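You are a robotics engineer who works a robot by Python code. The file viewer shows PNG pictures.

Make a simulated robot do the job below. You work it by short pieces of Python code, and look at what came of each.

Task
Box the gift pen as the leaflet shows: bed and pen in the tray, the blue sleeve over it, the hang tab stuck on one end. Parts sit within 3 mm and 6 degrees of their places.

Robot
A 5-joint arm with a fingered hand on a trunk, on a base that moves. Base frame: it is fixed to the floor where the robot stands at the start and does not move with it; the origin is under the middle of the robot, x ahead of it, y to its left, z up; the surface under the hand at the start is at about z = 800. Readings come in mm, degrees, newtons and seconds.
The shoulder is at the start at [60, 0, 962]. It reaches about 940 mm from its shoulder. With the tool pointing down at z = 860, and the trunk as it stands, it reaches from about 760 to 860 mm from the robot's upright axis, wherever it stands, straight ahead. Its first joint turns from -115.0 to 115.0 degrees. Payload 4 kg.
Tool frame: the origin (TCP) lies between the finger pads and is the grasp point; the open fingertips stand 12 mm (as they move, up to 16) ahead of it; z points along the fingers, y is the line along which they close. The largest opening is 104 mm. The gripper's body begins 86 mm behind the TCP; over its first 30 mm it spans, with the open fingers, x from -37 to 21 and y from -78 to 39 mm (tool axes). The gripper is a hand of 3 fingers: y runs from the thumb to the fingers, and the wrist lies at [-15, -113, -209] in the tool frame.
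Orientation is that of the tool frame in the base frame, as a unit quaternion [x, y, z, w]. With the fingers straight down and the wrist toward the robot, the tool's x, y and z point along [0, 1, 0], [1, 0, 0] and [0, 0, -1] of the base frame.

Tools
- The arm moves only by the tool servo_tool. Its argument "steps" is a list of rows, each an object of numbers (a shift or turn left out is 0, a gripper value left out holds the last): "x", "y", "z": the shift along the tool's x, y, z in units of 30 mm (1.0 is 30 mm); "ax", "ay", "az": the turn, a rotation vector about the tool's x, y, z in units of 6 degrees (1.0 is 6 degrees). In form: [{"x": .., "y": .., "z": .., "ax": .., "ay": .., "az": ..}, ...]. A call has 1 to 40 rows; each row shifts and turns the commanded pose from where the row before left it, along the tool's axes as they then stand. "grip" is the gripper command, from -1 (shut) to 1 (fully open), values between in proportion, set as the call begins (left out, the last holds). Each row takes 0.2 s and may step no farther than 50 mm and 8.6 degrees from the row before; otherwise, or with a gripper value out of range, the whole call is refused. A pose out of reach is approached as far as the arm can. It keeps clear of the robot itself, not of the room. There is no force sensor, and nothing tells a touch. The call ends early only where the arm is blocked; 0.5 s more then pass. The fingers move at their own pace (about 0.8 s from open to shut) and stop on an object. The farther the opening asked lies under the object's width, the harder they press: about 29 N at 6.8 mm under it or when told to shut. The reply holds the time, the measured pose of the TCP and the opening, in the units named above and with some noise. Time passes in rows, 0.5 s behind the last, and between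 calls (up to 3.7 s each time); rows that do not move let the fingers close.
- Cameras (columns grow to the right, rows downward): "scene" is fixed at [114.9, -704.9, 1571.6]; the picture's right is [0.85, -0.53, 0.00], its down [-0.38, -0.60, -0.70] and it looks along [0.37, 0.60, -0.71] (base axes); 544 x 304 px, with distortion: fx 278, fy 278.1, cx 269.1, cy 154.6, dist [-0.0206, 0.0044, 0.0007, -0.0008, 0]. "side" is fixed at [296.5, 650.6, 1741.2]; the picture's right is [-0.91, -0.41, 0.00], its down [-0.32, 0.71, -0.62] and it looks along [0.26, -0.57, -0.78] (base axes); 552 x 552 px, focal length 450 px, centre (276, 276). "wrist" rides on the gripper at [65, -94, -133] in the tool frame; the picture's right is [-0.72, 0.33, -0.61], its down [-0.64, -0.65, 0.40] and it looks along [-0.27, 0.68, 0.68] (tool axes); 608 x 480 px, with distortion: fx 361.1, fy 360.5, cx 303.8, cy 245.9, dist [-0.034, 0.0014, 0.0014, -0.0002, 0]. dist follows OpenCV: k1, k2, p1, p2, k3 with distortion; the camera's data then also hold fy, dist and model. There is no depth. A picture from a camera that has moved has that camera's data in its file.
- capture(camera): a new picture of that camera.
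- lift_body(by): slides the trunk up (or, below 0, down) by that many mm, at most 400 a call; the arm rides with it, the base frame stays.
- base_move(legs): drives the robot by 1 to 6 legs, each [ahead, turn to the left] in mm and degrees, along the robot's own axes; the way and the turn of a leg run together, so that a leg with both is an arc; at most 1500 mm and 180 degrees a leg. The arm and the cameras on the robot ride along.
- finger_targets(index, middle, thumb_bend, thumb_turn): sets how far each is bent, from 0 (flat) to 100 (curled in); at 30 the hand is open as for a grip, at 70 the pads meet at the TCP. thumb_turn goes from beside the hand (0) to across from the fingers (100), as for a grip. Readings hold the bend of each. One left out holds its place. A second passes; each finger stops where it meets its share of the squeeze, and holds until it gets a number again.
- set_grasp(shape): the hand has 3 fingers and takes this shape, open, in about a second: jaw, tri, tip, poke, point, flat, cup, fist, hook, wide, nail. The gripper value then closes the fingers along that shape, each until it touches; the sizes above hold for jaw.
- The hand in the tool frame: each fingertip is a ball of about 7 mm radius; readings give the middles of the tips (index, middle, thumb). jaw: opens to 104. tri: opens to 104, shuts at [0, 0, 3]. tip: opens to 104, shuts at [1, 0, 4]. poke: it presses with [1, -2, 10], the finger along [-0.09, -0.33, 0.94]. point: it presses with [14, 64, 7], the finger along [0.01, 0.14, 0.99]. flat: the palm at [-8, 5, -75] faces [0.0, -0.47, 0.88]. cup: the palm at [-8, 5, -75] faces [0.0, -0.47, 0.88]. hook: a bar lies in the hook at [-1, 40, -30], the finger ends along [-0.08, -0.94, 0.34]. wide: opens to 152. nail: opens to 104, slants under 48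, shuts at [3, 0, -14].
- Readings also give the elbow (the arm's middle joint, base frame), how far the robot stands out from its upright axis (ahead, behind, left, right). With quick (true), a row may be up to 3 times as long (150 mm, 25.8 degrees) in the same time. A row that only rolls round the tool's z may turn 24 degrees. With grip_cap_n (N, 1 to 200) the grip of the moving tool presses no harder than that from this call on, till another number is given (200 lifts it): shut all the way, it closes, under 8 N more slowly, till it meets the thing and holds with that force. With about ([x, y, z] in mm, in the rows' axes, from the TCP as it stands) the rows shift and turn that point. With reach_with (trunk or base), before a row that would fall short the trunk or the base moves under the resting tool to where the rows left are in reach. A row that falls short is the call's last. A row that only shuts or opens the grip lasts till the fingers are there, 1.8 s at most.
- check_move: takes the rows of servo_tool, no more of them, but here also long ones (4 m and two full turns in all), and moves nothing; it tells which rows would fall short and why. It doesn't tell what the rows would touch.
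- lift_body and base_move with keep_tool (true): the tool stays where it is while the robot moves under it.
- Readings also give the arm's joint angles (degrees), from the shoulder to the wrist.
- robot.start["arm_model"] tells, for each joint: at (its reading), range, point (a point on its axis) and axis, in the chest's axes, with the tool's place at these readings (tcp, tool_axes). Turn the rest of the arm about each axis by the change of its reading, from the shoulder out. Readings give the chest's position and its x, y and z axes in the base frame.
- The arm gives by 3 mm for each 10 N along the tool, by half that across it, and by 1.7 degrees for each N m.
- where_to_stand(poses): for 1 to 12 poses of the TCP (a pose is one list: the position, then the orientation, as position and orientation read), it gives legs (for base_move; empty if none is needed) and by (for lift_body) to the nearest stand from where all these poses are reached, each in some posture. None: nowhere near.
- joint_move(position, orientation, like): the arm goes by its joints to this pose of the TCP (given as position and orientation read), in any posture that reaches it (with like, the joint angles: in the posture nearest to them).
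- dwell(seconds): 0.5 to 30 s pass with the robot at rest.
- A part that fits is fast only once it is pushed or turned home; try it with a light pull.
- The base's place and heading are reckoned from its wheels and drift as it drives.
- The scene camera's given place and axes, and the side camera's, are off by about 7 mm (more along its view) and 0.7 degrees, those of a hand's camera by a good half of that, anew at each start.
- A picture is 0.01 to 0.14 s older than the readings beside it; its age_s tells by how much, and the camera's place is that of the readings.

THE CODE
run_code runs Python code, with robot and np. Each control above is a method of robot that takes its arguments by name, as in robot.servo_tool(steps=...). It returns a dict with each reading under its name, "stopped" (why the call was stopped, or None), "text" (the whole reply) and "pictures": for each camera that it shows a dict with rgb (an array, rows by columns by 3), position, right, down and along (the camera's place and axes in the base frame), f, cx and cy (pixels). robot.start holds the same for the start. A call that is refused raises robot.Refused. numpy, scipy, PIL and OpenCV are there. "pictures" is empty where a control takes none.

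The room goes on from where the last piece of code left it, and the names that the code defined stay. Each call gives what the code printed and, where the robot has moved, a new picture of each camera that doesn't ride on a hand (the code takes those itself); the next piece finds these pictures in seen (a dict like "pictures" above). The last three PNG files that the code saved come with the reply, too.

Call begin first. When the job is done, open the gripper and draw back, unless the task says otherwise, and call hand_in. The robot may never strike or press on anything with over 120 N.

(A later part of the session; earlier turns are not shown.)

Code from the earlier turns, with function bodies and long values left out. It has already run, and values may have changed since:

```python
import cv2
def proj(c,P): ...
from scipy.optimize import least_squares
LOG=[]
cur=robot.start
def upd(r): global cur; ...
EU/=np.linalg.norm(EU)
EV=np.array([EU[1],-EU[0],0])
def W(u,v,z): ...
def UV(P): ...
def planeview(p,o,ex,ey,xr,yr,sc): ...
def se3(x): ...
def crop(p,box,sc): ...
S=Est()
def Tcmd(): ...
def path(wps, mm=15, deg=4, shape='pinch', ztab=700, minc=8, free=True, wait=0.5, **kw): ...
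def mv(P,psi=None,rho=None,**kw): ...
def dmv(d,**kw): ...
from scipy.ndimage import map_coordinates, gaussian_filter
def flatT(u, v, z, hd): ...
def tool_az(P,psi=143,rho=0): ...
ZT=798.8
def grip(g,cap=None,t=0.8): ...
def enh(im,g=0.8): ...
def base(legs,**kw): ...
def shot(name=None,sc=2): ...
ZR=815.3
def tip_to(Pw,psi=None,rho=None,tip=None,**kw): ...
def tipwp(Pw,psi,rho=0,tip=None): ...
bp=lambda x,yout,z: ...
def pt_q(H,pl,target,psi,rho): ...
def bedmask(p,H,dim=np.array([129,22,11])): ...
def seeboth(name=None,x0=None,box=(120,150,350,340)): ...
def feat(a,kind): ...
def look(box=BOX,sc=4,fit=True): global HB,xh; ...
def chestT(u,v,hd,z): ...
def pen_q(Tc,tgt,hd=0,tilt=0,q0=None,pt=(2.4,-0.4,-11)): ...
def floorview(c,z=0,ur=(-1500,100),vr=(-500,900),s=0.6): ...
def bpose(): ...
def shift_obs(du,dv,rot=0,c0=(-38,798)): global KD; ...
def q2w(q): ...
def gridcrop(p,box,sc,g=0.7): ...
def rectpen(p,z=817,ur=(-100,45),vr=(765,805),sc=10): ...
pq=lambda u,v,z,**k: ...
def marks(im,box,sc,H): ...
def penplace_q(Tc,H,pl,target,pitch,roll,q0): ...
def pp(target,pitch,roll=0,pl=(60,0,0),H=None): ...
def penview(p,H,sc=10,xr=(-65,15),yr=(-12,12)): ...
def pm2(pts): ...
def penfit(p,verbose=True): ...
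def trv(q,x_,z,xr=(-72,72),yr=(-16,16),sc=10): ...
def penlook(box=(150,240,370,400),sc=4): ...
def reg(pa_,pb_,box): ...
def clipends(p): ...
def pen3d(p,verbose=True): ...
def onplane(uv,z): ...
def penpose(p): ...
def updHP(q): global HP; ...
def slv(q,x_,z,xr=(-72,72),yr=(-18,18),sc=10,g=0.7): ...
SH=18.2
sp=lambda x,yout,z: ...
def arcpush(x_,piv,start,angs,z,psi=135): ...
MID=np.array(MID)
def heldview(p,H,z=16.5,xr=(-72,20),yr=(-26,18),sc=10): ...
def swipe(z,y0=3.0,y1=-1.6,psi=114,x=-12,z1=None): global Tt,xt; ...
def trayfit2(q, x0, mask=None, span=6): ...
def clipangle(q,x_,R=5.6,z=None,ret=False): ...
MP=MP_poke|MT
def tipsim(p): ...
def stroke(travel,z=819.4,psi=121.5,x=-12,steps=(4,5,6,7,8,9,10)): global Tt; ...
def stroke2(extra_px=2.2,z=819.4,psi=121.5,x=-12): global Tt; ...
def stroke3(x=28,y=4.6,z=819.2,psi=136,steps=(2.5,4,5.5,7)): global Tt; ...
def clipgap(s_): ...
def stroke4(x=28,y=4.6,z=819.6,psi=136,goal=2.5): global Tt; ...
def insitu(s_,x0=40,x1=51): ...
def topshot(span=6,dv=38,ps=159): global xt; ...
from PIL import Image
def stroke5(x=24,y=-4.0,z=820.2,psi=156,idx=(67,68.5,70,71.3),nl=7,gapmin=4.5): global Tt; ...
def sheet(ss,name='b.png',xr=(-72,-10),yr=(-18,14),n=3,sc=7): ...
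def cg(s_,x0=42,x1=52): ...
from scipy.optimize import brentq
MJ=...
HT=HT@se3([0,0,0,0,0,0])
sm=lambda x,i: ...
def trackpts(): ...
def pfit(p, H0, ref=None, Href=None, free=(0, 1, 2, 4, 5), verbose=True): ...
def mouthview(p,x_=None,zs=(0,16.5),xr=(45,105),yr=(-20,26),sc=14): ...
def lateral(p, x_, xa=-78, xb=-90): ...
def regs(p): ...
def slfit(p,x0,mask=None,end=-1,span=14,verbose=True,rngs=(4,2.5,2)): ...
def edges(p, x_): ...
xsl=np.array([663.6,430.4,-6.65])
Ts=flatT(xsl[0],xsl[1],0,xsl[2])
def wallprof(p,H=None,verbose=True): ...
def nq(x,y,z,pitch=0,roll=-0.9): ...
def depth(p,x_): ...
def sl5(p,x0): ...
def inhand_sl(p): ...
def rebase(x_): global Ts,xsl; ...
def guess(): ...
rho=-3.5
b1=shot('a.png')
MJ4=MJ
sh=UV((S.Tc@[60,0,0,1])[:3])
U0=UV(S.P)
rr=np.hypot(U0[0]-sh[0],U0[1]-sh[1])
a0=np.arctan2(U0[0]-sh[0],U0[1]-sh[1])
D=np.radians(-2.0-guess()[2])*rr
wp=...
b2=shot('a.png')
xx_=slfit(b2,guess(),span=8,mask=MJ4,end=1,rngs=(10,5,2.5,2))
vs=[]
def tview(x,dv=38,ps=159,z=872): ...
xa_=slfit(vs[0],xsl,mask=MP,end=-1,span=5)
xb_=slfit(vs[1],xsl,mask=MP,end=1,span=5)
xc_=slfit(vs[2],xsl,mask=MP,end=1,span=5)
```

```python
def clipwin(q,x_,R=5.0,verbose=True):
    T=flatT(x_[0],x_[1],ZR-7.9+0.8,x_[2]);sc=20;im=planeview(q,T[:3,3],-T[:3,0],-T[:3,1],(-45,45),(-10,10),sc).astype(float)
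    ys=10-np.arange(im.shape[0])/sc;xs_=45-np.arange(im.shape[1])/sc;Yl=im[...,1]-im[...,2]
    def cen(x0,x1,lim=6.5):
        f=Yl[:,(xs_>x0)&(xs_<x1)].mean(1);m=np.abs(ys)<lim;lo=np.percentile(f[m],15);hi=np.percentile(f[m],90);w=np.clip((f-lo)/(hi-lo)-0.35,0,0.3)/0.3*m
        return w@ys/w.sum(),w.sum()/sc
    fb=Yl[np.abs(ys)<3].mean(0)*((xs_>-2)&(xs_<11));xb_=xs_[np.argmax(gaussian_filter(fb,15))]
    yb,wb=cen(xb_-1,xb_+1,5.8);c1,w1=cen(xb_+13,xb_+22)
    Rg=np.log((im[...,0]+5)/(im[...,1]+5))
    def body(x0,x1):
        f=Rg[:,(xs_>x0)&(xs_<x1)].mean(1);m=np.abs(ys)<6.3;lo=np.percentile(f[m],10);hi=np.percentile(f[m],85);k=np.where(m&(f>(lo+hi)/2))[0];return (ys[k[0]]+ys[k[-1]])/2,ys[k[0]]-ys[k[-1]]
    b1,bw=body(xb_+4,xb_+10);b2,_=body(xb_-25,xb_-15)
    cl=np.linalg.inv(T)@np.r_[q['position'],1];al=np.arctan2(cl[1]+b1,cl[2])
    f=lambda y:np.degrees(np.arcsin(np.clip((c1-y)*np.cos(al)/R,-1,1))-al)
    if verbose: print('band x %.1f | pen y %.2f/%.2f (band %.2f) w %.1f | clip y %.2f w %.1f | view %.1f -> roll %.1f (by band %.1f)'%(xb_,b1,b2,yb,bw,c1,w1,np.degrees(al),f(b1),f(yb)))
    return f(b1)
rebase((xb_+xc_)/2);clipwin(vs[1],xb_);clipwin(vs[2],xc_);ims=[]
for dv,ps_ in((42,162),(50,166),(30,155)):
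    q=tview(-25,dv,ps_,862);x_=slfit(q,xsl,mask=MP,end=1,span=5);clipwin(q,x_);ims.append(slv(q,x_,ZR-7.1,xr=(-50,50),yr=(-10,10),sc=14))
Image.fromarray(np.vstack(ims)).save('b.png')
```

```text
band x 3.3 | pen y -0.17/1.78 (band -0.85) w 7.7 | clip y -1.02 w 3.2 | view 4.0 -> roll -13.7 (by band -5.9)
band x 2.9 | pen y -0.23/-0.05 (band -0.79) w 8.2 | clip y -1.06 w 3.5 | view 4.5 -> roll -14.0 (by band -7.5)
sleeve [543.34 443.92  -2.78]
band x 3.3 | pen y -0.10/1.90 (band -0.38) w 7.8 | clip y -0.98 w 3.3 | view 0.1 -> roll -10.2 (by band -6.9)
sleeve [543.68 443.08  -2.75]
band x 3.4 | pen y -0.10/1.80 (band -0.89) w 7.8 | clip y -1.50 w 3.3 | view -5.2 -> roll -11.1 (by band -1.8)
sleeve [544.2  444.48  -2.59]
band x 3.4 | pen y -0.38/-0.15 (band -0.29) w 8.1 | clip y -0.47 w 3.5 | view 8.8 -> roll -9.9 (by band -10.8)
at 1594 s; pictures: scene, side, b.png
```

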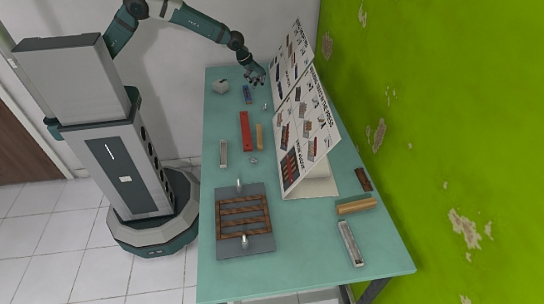

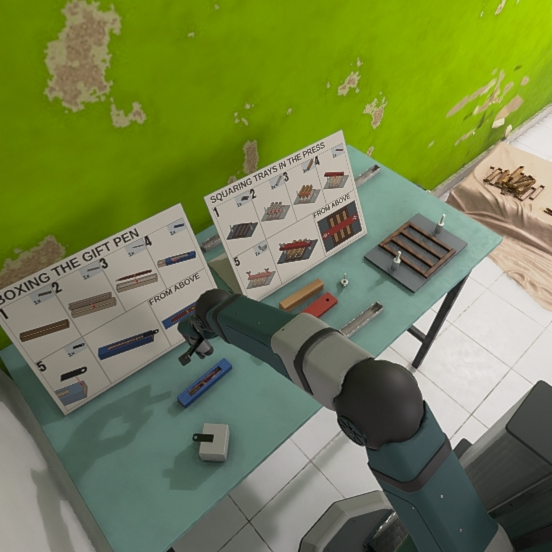

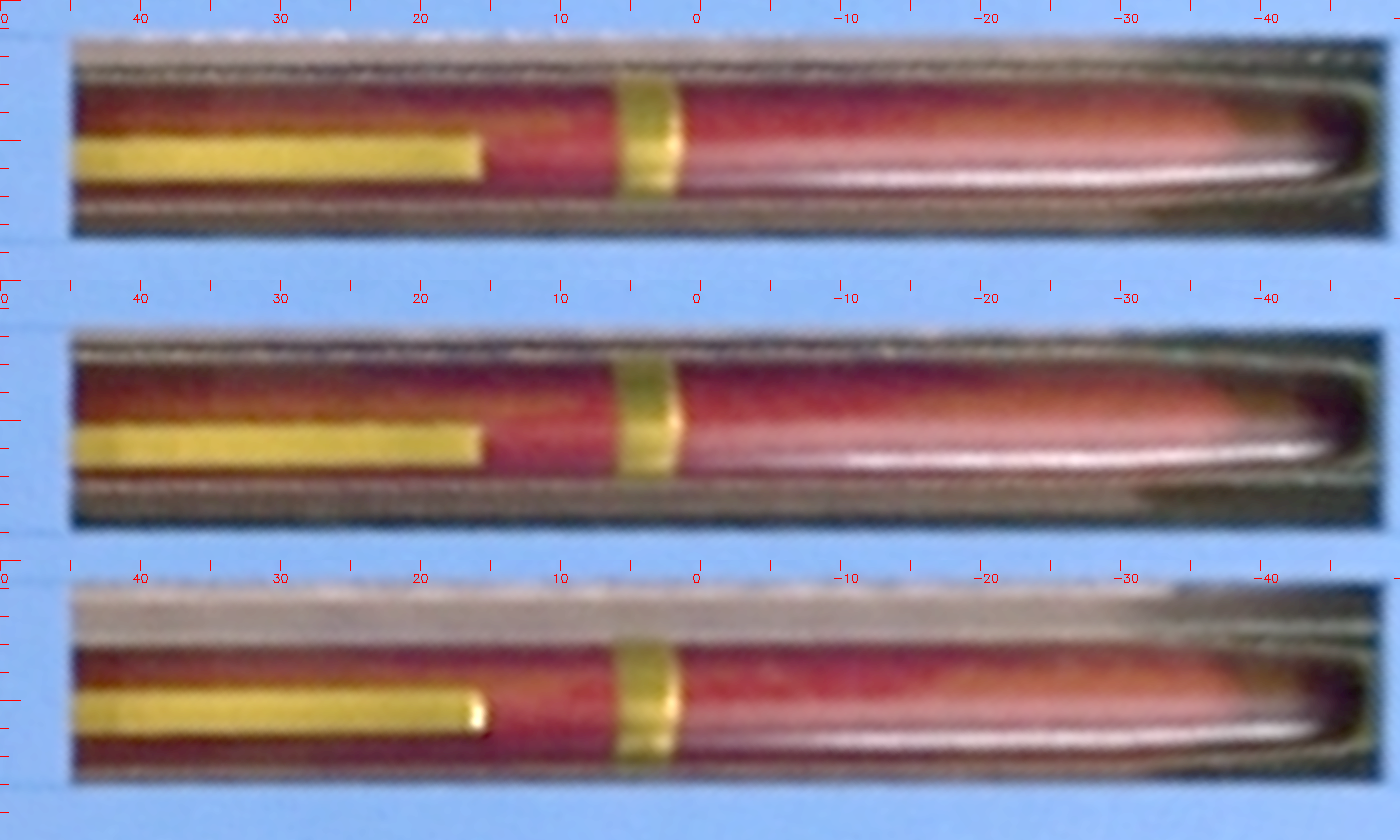

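```python
def penstrip(p,T,label,xr=(-45,15)):
    im=enh(planeview(p,T[:3,3],-T[:3,0],-T[:3,1],xr,(-7,9),11),0.7).copy();cl=np.linalg.inv(T)@np.r_[p['position'],1]
    cv2.putText(im,'%s view %.0f'%(label,np.degrees(np.arctan2(cl[1],cl[2]))),(400,14),0,0.5,(255,0,0),1);return im
ims=[]
for nm_ in('k1','m0','n4','n8','n11','n13','n16'):
    p0_=globals()[nm_];ims.append(penstrip(p0_,p0_['T']@HT@se3([0,0,8.6,0,0,0]),nm_))
for nm_,x0_,mk,e_ in(('pa_',[815.7,415.1,-17.4],MP,-1),('pb_',[815.7,415.1,-17.4],MP,-1),('b0',[815.5,415,-17.3],MJ,1),('b1',[710,444.9,-7.3],MJ,1),('b2',[544.9,446.1,-2.9],MJ,1)):
    p0_=globals()[nm_];x_=slfit(p0_,x0_,mask=mk,end=e_,span=4,verbose=False);ims.append(penstrip(p0_,flatT(x_[0],x_[1],ZT+9.4,x_[2]),nm_))
Image.fromarray(np.hstack([np.vstack(ims[:6]),np.vstack(ims[6:])])).save('b.png')
```

```text
at 1594 s; pictures: b.png
```

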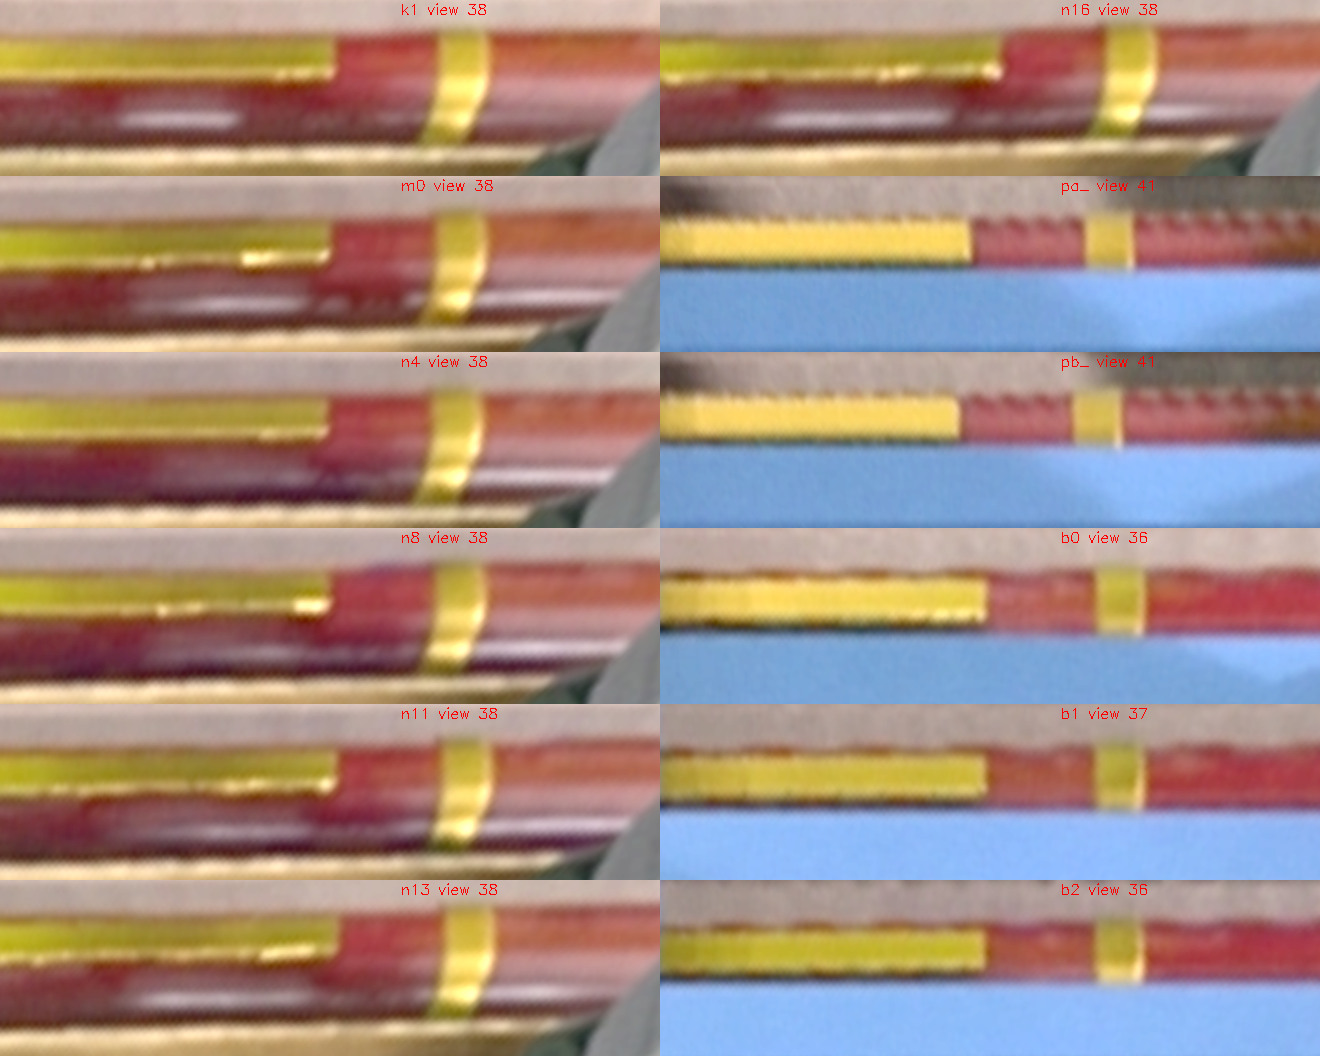

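```python
def tiltbox(ang,xg=-2.0):
    tip_to(sp(xg,5,ZT+75),141,0,tip=MID,shape='poke',wait=0)
    upd(robot.set_grasp(shape='flat'));upd(robot.set_grasp(shape='jaw'));grip(-0.15,cap=12)
    rho=brentq(lambda r_:tool_az(sp(xg,0,814),141,r_)+1.5-xsl[2],-20,20);print('rho',rho)
    tip_to(sp(xg,0.5,ZT+35),141,rho,tip=MID,shape='jaw')
    path([tipwp(sp(xg,0.8,ZT+12),141,rho,MID)],mm=4,shape='jaw')
    grip(-0.4,cap=12,t=0.6);grip(-1,cap=4,t=2.0);t0=shot()
    path([tipwp(sp(xg,0.8,ZT+17),141,rho,MID),tipwp(sp(xg,0.8,ZT+18),141+ang,rho,MID)],mm=1.5,deg=1,shape='jaw',wait=1.0);t1=shot()
    path([tipwp(sp(xg,0.8,ZT+14.5),141+np.sign(ang)*1.5,rho,MID)],mm=0.7,deg=0.6,shape='jaw',wait=0)
    path([tipwp(sp(xg,0.8,ZT+11.8),141+np.sign(ang)*0.7,rho,MID)],mm=0.4,deg=0.3,shape='jaw',free=False);t2=shot()
    grip(-0.2,cap=3,t=1.5);t3=shot()
    dmv([0,0,14],mm=3,shape='jaw',wait=0);dmv([0,0,50],mm=10,shape='jaw',wait=0);grip(-0.2,cap=12,t=0.5)
    upd(robot.set_grasp(shape='flat'));upd(robot.set_grasp(shape='poke'));upd(robot.dwell(seconds=0.5));print(cur['fingertips'])
    return t0,t1,t2,t3
def rollcheck(views=((42,162),(36,158))):
    ims=[];xs_=[]
    for dv,ps_ in views:
        q=tview(-25,dv,ps_,862);x_=slfit(q,xsl,mask=MP,end=1,span=6,rngs=(8,4,2.5,2));clipwin(q,x_);xs_.append(x_);ims.append(slv(q,x_,ZR-7.1,xr=(-50,50),yr=(-10,10),sc=14))
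    rebase(np.mean(xs_,0));Image.fromarray(np.vstack(ims)).save('b.png')
rebase([543.6,444.2,-2.7])
ts=tiltbox(6);rollcheck()
Hb=np.linalg.inv(ts[0]['T'])@flatT(xsl[0],xsl[1],ZT+9.4,xsl[2])
Image.fromarray(np.vstack([penstrip(t_,t_['T']@Hb,'t%d'%i) for i,t_ in enumerate(ts)])).save('a.png')
```

```text
grip -0.15 gap 44.4 [[6.0, 28.5, 3.0], [-11.0, 28.9, 3.6], [0.9, -29.2, 3.6]] [53.0, 53.0, 53.0, 100.0]
rho -1.2728338331105127
grip -0.4 gap 32.3 [[5.6, 23.3, 4.2], [-11.3, 22.0, 4.5], [-0.2, -23.2, 3.4]] [58.0, 58.0, 57.0, 100.0]
grip -1 gap 25.0 [[5.9, 18.8, 4.5], [-11.5, 19.2, 4.1], [0.5, -20.2, 3.1]] [61.0, 61.0, 60.0, 100.0]
grip -0.2 gap 40.8 [[5.6, 28.5, 4.3], [-11.4, 28.0, 3.5], [-0.3, -28.8, 2.5]] [54.0, 54.0, 54.0, 100.0]
grip -0.2 gap 40.8 [[5.6, 28.5, 4.3], [-11.4, 28.0, 3.5], [-0.3, -28.8, 2.5]] [54.0, 54.0, 54.0, 100.0]
[[2.2, 1.0, 3.6], [-8.7, -4.4, -47.5], [5.8, -3.1, -40.7]]
sleeve [544.24 445.26  -3.71]
band x 3.5 | pen y -0.20/1.77 (band -0.70) w 7.8 | clip y -1.06 w 3.3 | view 0.5 -> roll -10.4 (by band -4.5)
sleeve [544.25 445.07  -3.61]
band x 3.7 | pen y -0.38/-0.20 (band -0.50) w 7.9 | clip y -0.75 w 3.4 | view 5.0 -> roll -9.2 (by band -7.8)
at 1628 s; pictures: scene, side, b.png, a.png
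```

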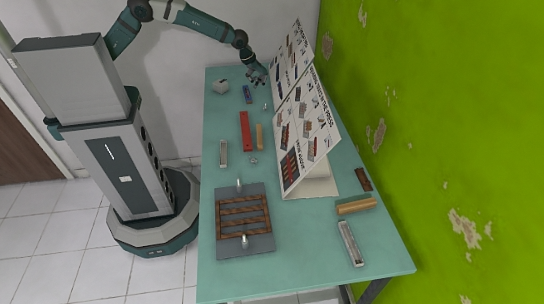

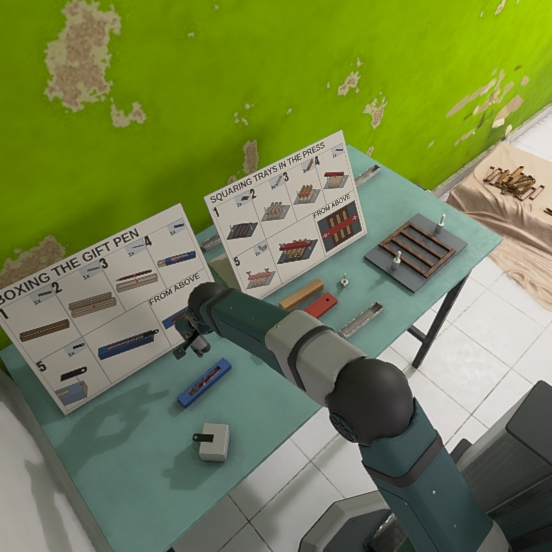

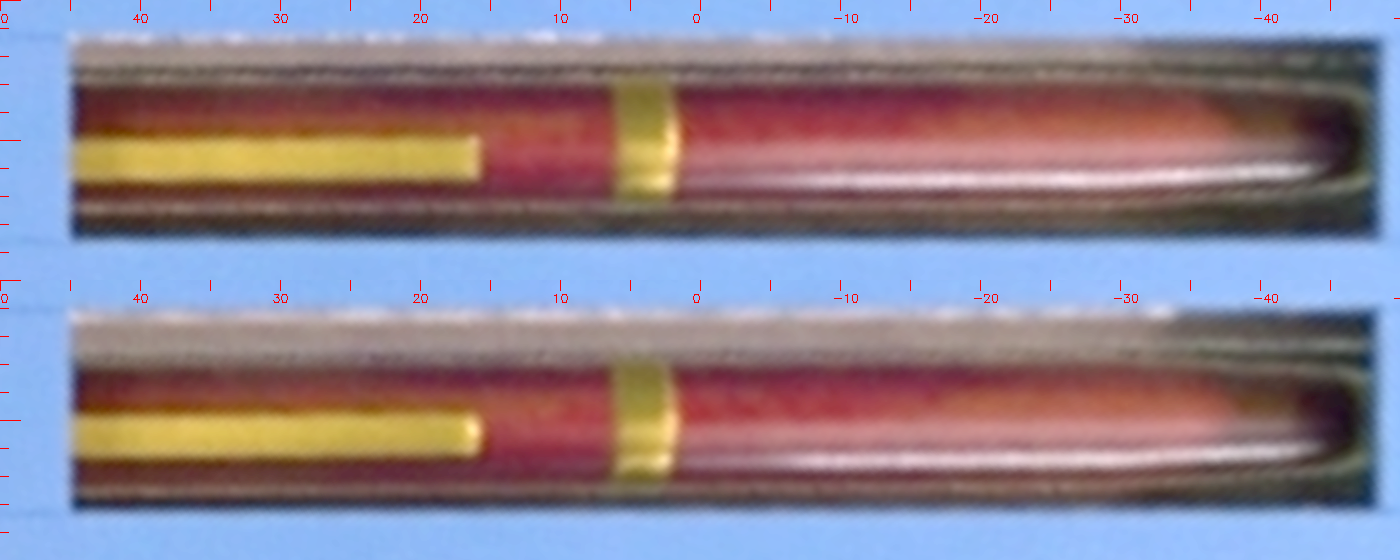

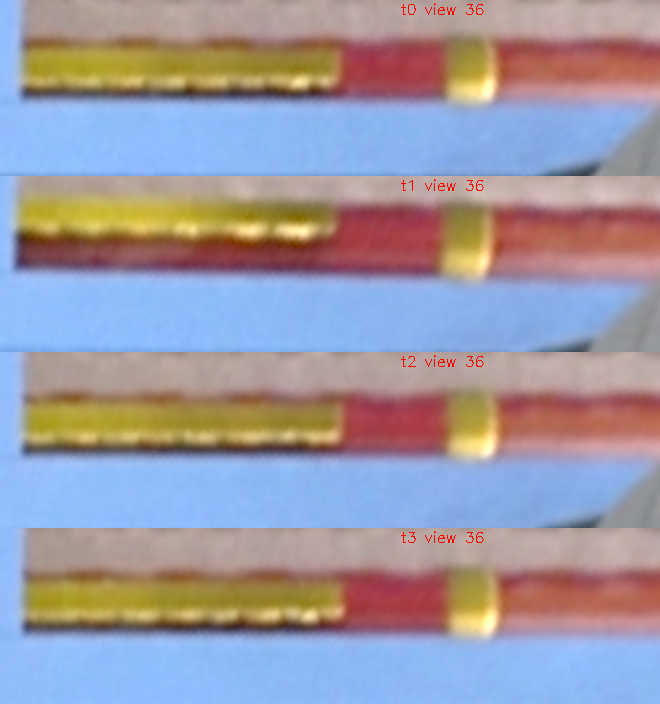

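```python
def tabview(du,dv,z,ps):
    mv(W(600+du,335+dv,z),ps,0,shape='poke',mm=15);return shot()
mv(W(540,440,905),155,0,shape='poke',wait=0)
tb=[tabview(-25,35,900,155),tabview(15,30,895,150),tabview(-45,5,890,143)]
def uvview(p,z,u0,v0,r=45,sc=10,g=0.7):
    im=enh(planeview(p,W(u0,v0,z),-EU,EV,(-r,r),(-r,r),sc),g).copy()
    for u in range(int((u0-r)//10+1)*10,int(u0+r),10):
        X=int((u0-u+r)*sc);cv2.line(im,(X,0),(X,10),(255,0,0),1);cv2.putText(im,str(u),(X-12,22),0,0.4,(255,0,0),1)
    for v in range(int((v0-r)//10+1)*10,int(v0+r),10):
        Y=int((v0+r-v)*sc);cv2.line(im,(0,Y),(10,Y),(255,0,0),1);cv2.putText(im,str(v),(12,Y+4),0,0.4,(255,0,0),1)
    return im
Image.fromarray(np.hstack([uvview(p_,845.3,605,328,r=46,sc=6) for p_ in tb])).save('b.png')
Image.fromarray(enh(Image.fromarray(tb[0]['rgb']).resize((1216,960),Image.LANCZOS))).save('a.png')
```

```text
at 1635 s; pictures: scene, side, b.png, a.png
```

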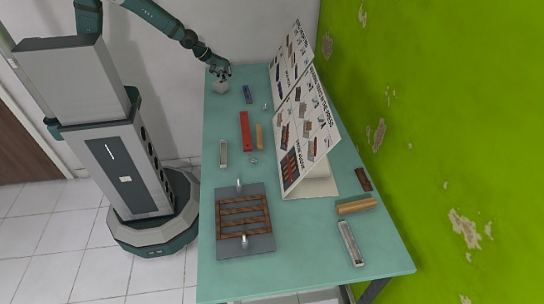

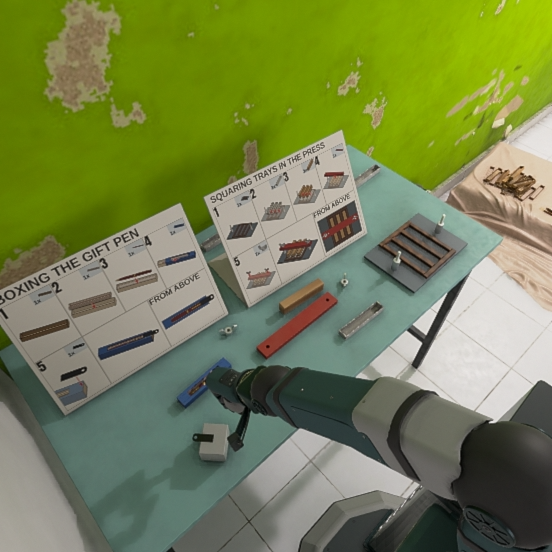

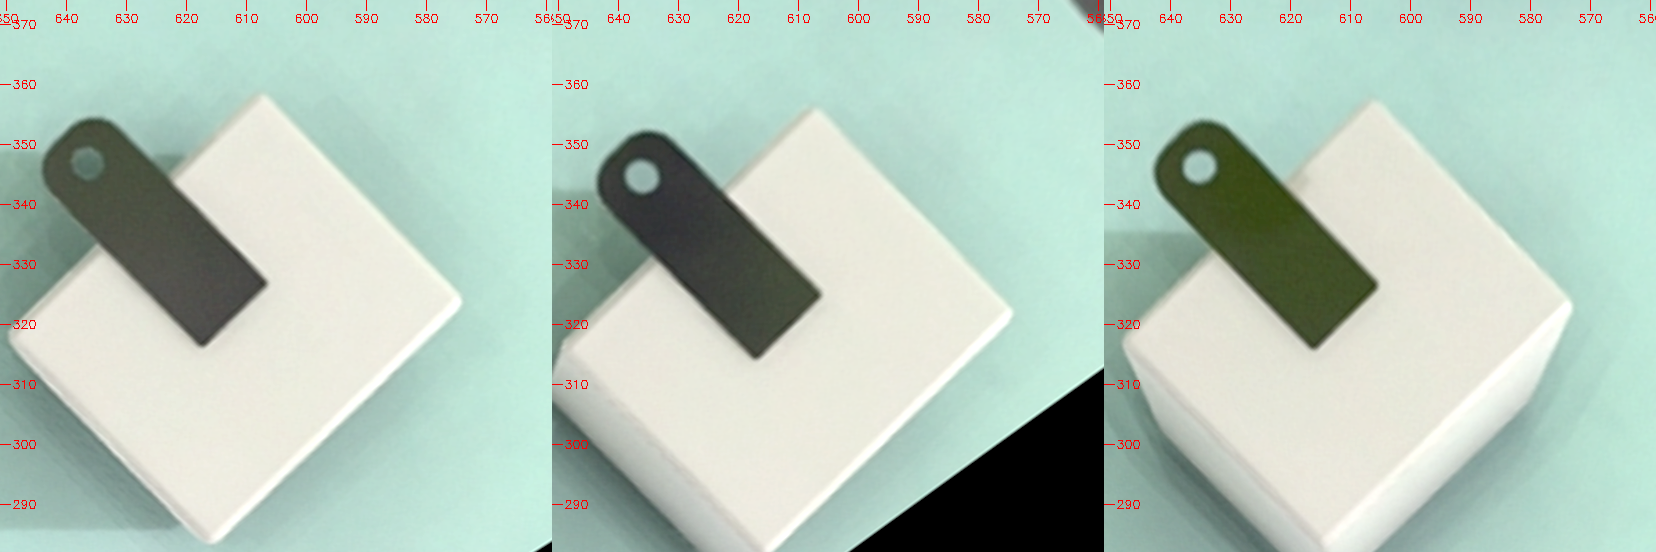

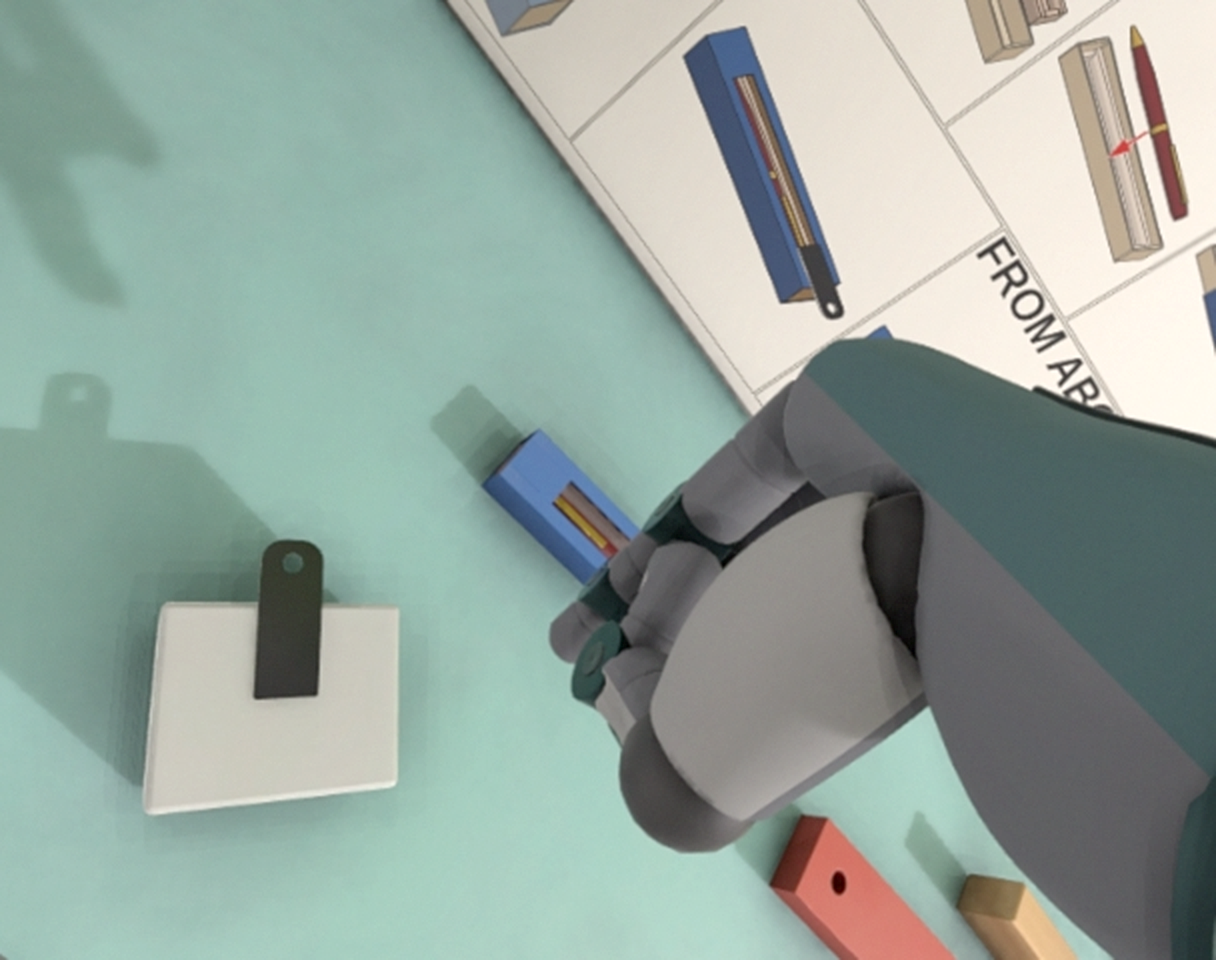

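```python
def tab_outline(d):
    L,w,r,hx,hr=d;P=[];N=[]
    for x in np.linspace(1.5,L-r,16):
        for s in(-1,1): P.append([x,s*w/2]);N.append([0,s])
    for y in np.linspace(-w/2+1.5,w/2-1.5,7): P.append([0,y]);N.append([-1,0])
    for s in(-1,1):
        for a in np.radians([15,35,55,75,90]): P.append([L-r+r*np.sin(a),s*(w/2-r+r*np.cos(a))]);N.append([np.sin(a),s*np.cos(a)])
    for a in np.radians(np.arange(0,360,45)): P.append([hx+hr*np.cos(a),hr*np.sin(a)]);N.append([-np.cos(a),-np.sin(a)])
    return np.c_[P,np.zeros(len(P))],np.c_[N,np.zeros(len(N))]
TD=np.array([41.5,15.3,6.0,35.0,2.8]);ZB=845.3
def tab_obs(p,T,d,rng,mask,thr=0.06):
    P,N=tab_outline(d);Pw=P@T[:3,:3].T+T[:3,3];uv=proj(p,Pw);n=proj(p,Pw+0.3*N@T[:3,:3].T)-uv;n/=np.linalg.norm(n,axis=1)[:,None]
    F=gaussian_filter(p['rgb'].astype(float).max(2),0.6);t=np.arange(-rng,rng+.01,0.25);o=[]
    for i in range(len(P)):
        s=uv[i]+t[:,None]*n[i]
        if (s<2).any() or (s[:,0]>605).any() or (s[:,1]>477).any(): continue
        if mask is not None and mask[s[:,1].astype(int),s[:,0].astype(int)].any(): continue
        f=map_coordinates(F,[s[:,1],s[:,0]],order=1);g=np.gradient(f)/0.25;k=np.argmax(g)
        if g[k]/(f.mean()+10)<thr or k in(0,len(t)-1): continue
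        w=np.clip(g-0.5*g[k],0,None)*(np.abs(t-t[k])<2);o.append((i,uv[i]+n[i]*(w@t/w.sum()),n[i]))
    return [np.array(z) for z in zip(*o)]
def tabfit(ps,model,x0,masks=None,rngs=(8,4,2.5),prior=None,verbose=True):
    x=np.array(x0,float)
    for rng in rngs:
        O=[tab_obs(p,*model(x,i),rng,None if masks is None else masks[i]) for i,p in enumerate(ps)]
        def res(x):
            r=[]
            for i,(p,o) in enumerate(zip(ps,O)):
                T,d=model(x,i);P=tab_outline(d)[0][o[0]];r.append(((proj(p,P@T[:3,:3].T+T[:3,3])-o[1])*o[2]).sum(1))
            return np.concatenate(r+([prior(x)] if prior else []))
        o=least_squares(res,x,loss='cauchy',f_scale=0.5);x=o.x
    if verbose: print('tab',x.round(2),'n',len(o.fun),'med',np.round(np.median(np.abs(o.fun)),2))
    return x
tm=lambda x,i:(flatT(x[0],x[1],ZB,x[2]),TD)
xs3=[tabfit([p_],tm,[611.5,320.8,46],masks=[MP]) for p_ in tb]
xx=tabfit(tb,lambda x,i:(flatT(x[3*i],x[3*i+1],ZB,x[3*i+2]),x[9:]),np.r_[np.concatenate(xs3),TD],masks=[MP]*3,rngs=(3,2))
TD=xx[9:].copy()
tabfit(tb,lambda x,i:(flatT(x[0],x[1],x[3],x[2]),TD),np.r_[np.mean(xs3,0),ZB],masks=[MP]*3,rngs=(6,4))
for p_ in tb: print(UV(np.array(p_['position'])).round())
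Image.fromarray(np.hstack([enh(crop(tb[2],tuple(int(v) for v in np.r_[proj(tb[2],[W(624,334,ZB)])[0]-50,proj(tb[2],[W(624,334,ZB)])[0]+50].round()),8),0.6),enh(crop(tb[1],tuple(int(v) for v in np.r_[proj(tb[1],[W(624,334,ZB)])[0].round()-50,proj(tb[1],[W(624,334,ZB)])[0].round()+50]),8),0.6)])).save('a.png')
```

```text
tab [612.2  321.44  46.32] n 57 med 0.46
tab [611.76 319.23  46.25] n 57 med 0.38
tab [610.79 320.86  46.1 ] n 57 med 0.33
tab [611.82 321.39  45.99 611.43 319.28  45.86 610.52 320.92  45.9   41.81  15.9    6.2   35.39   2.65] n 171 med 0.08
tab [610.66 320.1   46.07 846.56] n 169 med 0.53
[ 633.  297. 1053.]
[ 665.  275. 1042.]
[ 613.  239. 1027.]
at 1635 s; pictures: a.png
```

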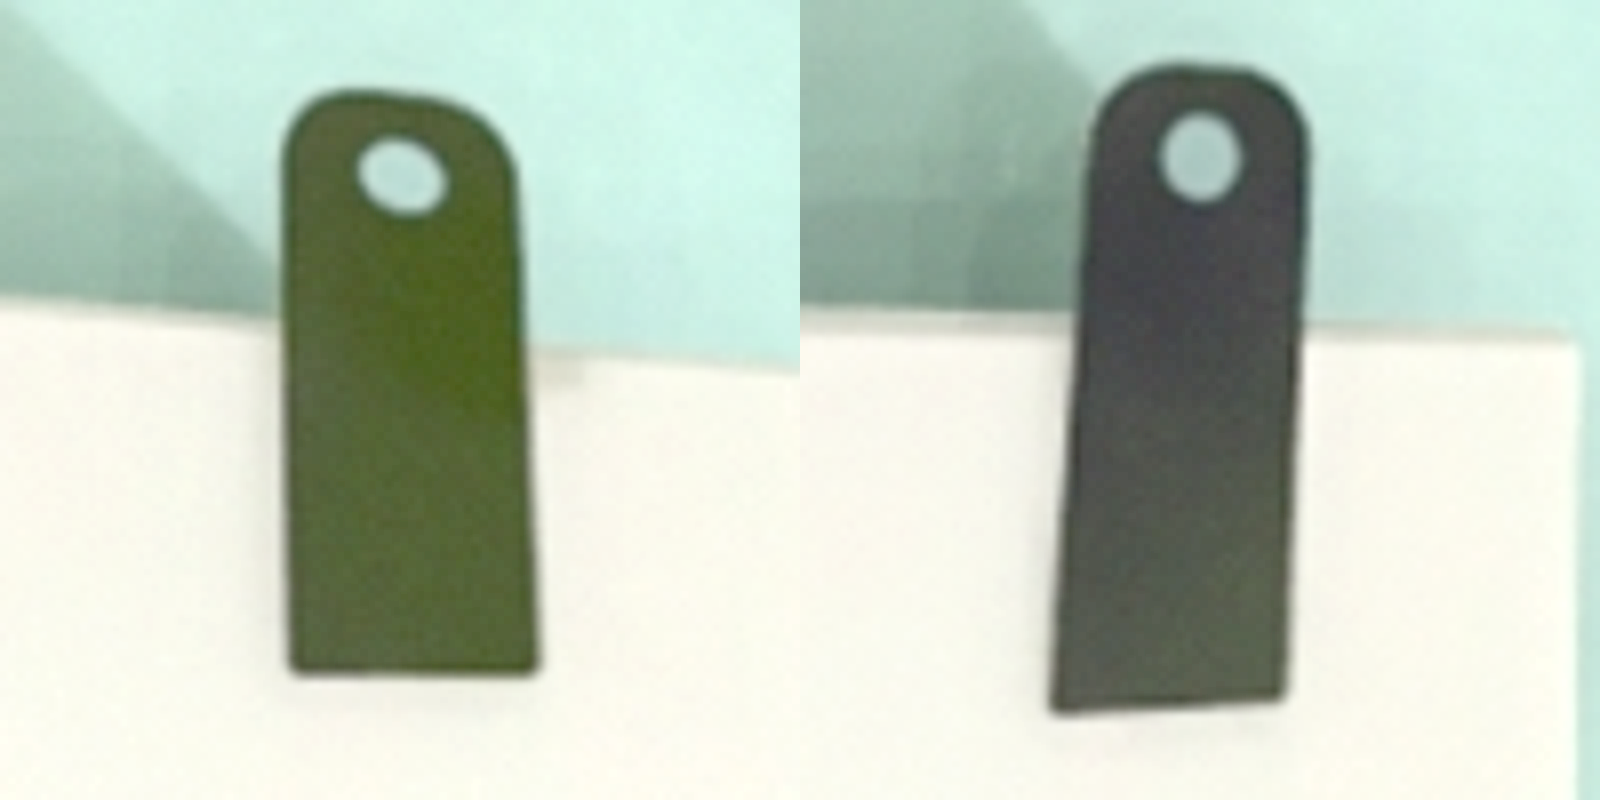

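```python
xb=np.array([611.2,320.5,46.0]);ZP=845.6
def tbp(x,y,z,x_=None):
    x_=xb if x_ is None else x_;return (flatT(x_[0],x_[1],0,x_[2])@[x,-y,z,1])[:3]     # y>0: clockwise side (toward +v)
TIPn=np.array([2.2,0.8,3.3])
tip_to(tbp(56,0,885),133,0,tip=TIPn,shape='poke',wait=0)
path([tipwp(tbp(55,0,856),133,0,TIPn),tipwp(tbp(54,0,ZP),133,0,TIPn)],mm=3,shape='poke');c0=shot()
Image.fromarray(enh(crop(c0,(180,230,400,440),5),0.7)).save('a.png')
x_=tabfit([c0],tm,xb,masks=[MP]);print((np.linalg.inv(flatT(x_[0],x_[1],ZB,x_[2]))@Tcmd()@np.r_[TIPn,1]).round(2))
tabfit([c0],lambda x,i:(flatT(x[0],x[1],x[3],x[2]),TD),np.r_[x_,ZB],masks=[MP],rngs=(3,2))
```

```text
tab [610.86 320.76  45.95] n 24 med 0.1
[54.06  0.47  0.37  1.  ]
tab [612.76 318.18  46.2  848.78] n 23 med 0.04
at 1641 s; pictures: scene, side, a.png
```

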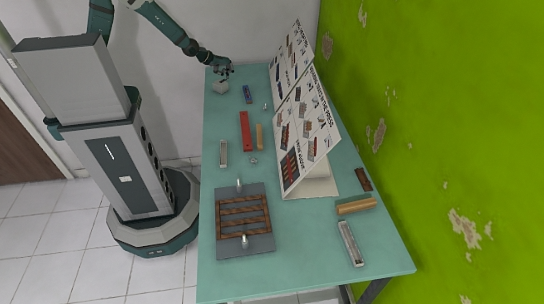

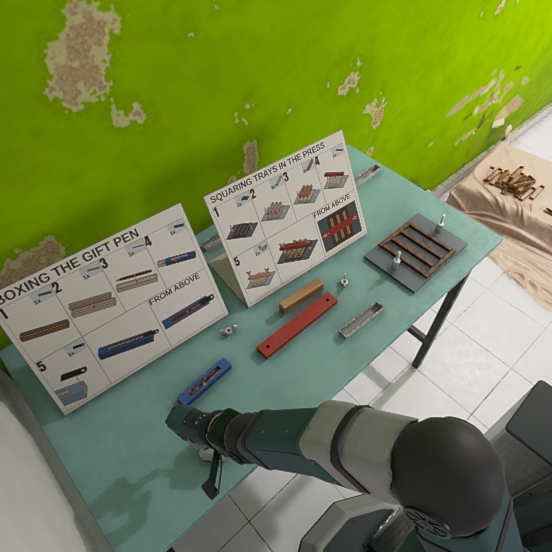

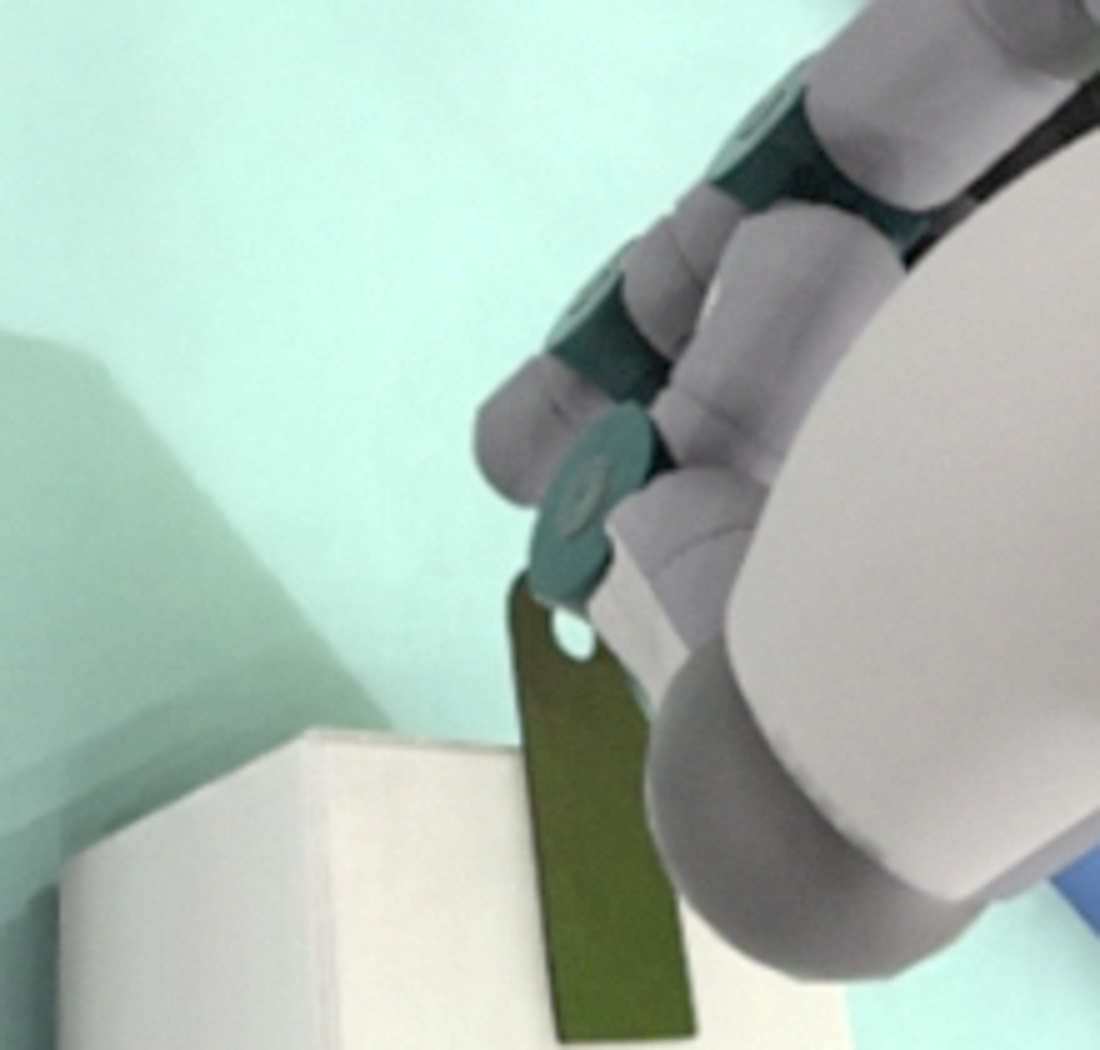

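```python
path([tipwp(tbp(50,0.2,ZP),133,0,TIPn)],mm=1.5,shape='poke',wait=0)
path([tipwp(tbp(43,0.2,ZP),133,0,TIPn)],mm=0.6,shape='poke');c1=shot()
path([tipwp(tbp(50,0.2,ZP),133,0,TIPn)],mm=1.5,shape='poke');c2=shot()
Image.fromarray(np.hstack([enh(crop(c_,(220,270,380,450),4),0.7) for c_ in(c1,c2)])).save('a.png')
g_=xb+np.r_[-5.8*np.cos(np.radians(46)),-5.8*np.sin(np.radians(46)),0]
x1_=tabfit([c1],tm,g_,masks=[MP]);x2_=tabfit([c2],tm,g_,masks=[MP])
```

```text
tab [599.96 308.87  42.62] n 10 med 0.08
tab [600.78 310.67  43.72] n 6 med 0.08
at 1647 s; pictures: scene, side, a.png
```

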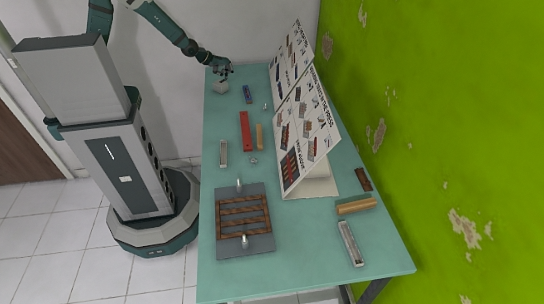

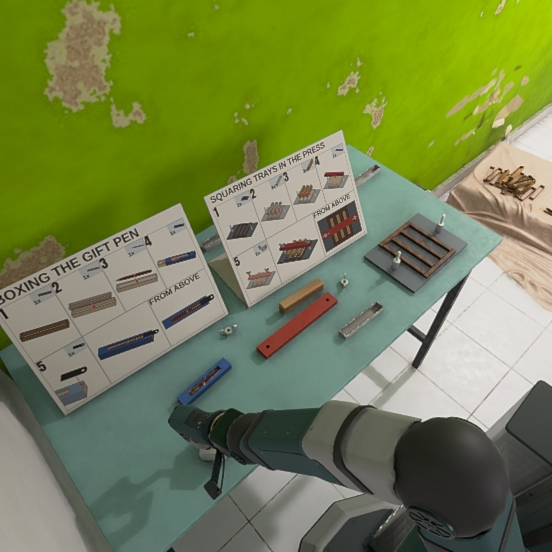

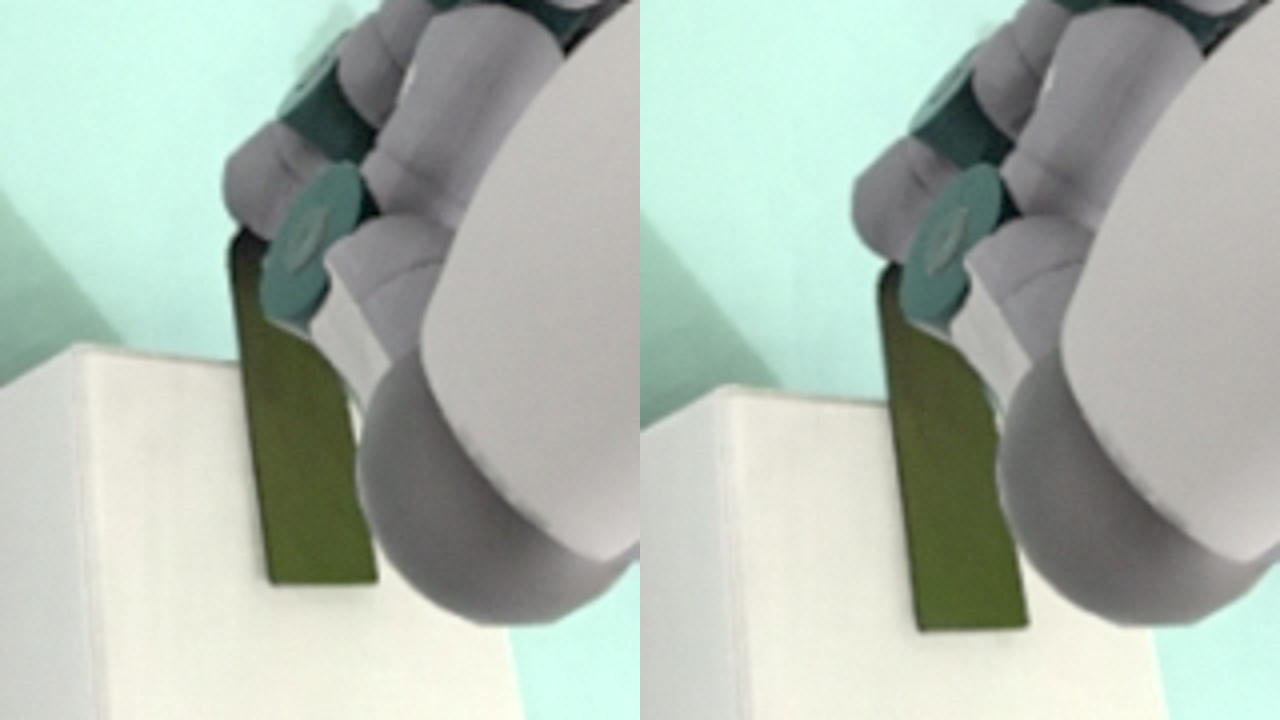

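```python
def tabtop(g_,sc=8):
    c=UV(tbp(21,0,0,g_));mv(W(c[0]-42,c[1]+30,888),153,0,shape='poke',mm=12);q=shot()
    # coarse: dark blob on the tab's plane
    s_=3;r=40;im=planeview(q,W(c[0],c[1],ZB),EU,-EV,(-r,r),(-r,r),s_).astype(float).max(2);m=(im<0.5*np.percentile(im,60)).astype(np.uint8)
    n,lab,st,ce=cv2.connectedComponentsWithStats(m);k=1+np.argmin([abs(s[4]/s_**2-620) for s in st[1:]]);yy,xx=np.where(lab==k);Pp=np.c_[xx/s_-r+c[0],yy/s_-r+c[1]]
    mu=Pp.mean(0);e=np.linalg.svd(Pp-mu,full_matrices=False)[2][0];h0=np.radians(g_[2]);e=e*np.sign(e@[np.cos(h0),np.sin(h0)])
    x_=tabfit([q],tm,np.r_[mu-19.9*e,np.degrees(np.arctan2(e[1],e[0]))],masks=[MP],rngs=(4,2.5))
    Image.fromarray(uvview(q,ZB,612,322,r=46,sc=sc)).save('a.png');return x_,q
path([tipwp(tbp(56,0,862),133,0,TIPn),tipwp(tbp(56,0,888),140,0,TIPn)],mm=5,shape='poke',wait=0)
xb,q=tabtop(g_)
```

```text
tab [610.6  322.14  45.98] n 49 med 0.1
at 1652 s; pictures: scene, side, a.png
```

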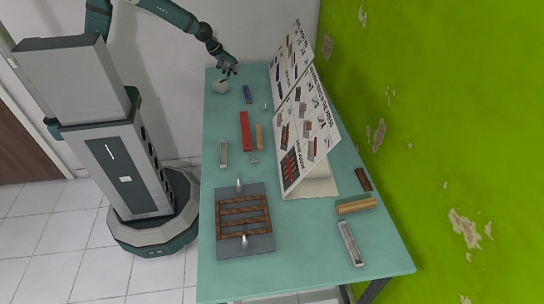

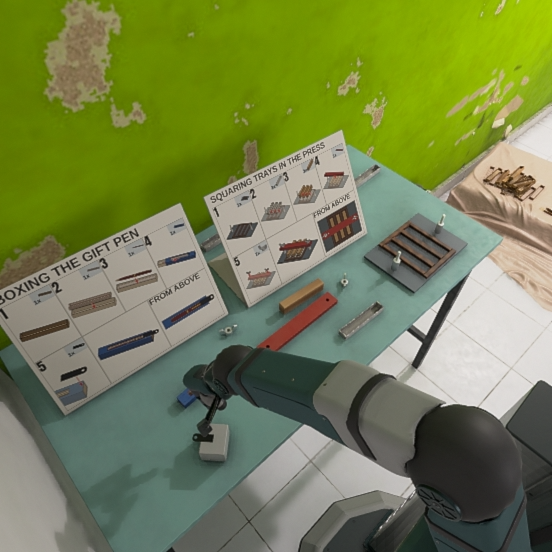

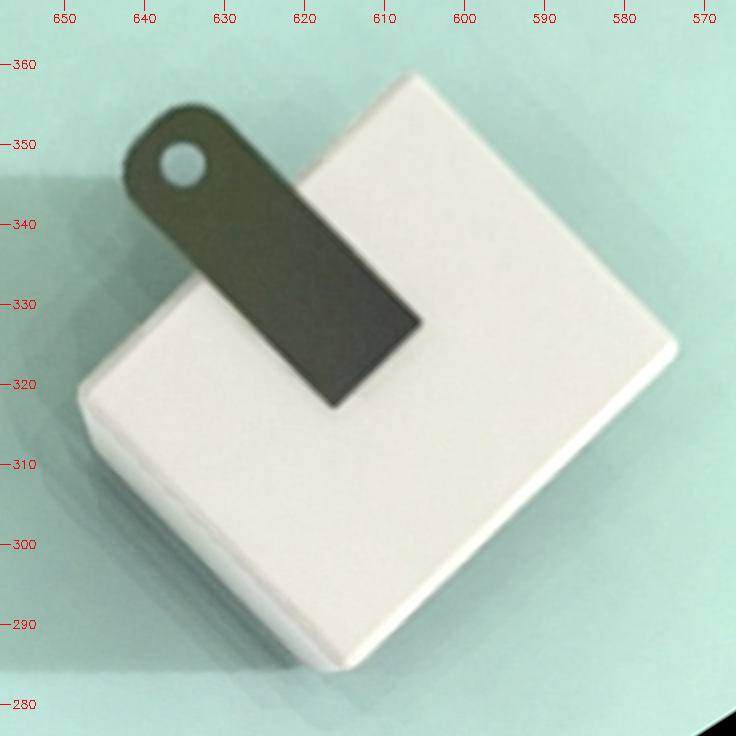

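```python
for c_ in(c0,c1,c2):
    r_=c_['read'];print(r_['t'],'cmd',UV(c_['T'][:3,3]).round(1),'read',UV(np.array(r_['position'])).round(1),r_['fingertips'][0],r_['bend'])
for l in LOG[-9:]: print(l['t'],UV(np.array(l['position'])).round(1),l['fingertips'][0])
def blockedge(p):
    x_=np.array([611.2,320.5,46.0]);T=flatT(x_[0],x_[1],ZB,x_[2]);return enh(planeview(p,T[:3,3],T[:3,0],T[:3,1],(-8,70),(-18,34),7),0.7)
Image.fromarray(np.hstack([blockedge(c_) for c_ in(c0,c1,c2)])).save('a.png')
```

```text
1641.0 cmd [646.3 358.5 848.8] read [646.9 358.1 849.6] [2.2, 1.0, 3.6] [71.0, 93.0, 100.0, 100.0]
1645.5 cmd [638.6 350.9 848.8] read [640.4 353.4 849.3] [1.6, 2.0, 3.9] [70.0, 93.0, 100.0, 100.0]
1647.2 cmd [643.3 355.7 848.8] read [643.  354.3 849.5] [3.1, -1.5, 1.8] [72.0, 93.0, 100.0, 100.0]
1641.0 [646.9 358.1 849.6] [2.2, 1.0, 3.6]
1642.0 [644.4 354.7 850.9] [2.2, 1.0, 3.6]
1644.9 [640.4 353.4 849.6] [2.3, 1.6, 3.2]
1645.5 [640.4 353.4 849.3] [1.6, 2.0, 3.9]
1646.7 [642.7 354.3 849.6] [3.1, -1.5, 1.8]
1647.2 [643.  354.3 849.5] [3.1, -1.5, 1.8]
1649.6 [648.8 360.1 891.8] [3.2, -0.3, 2.8]
1651.1 [578.8 359.1 888.9] [3.2, -0.3, 2.8]
1651.6 [578.6 358.9 888.9] [3.2, -0.3, 2.8]
at 1652 s; pictures: a.png
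```

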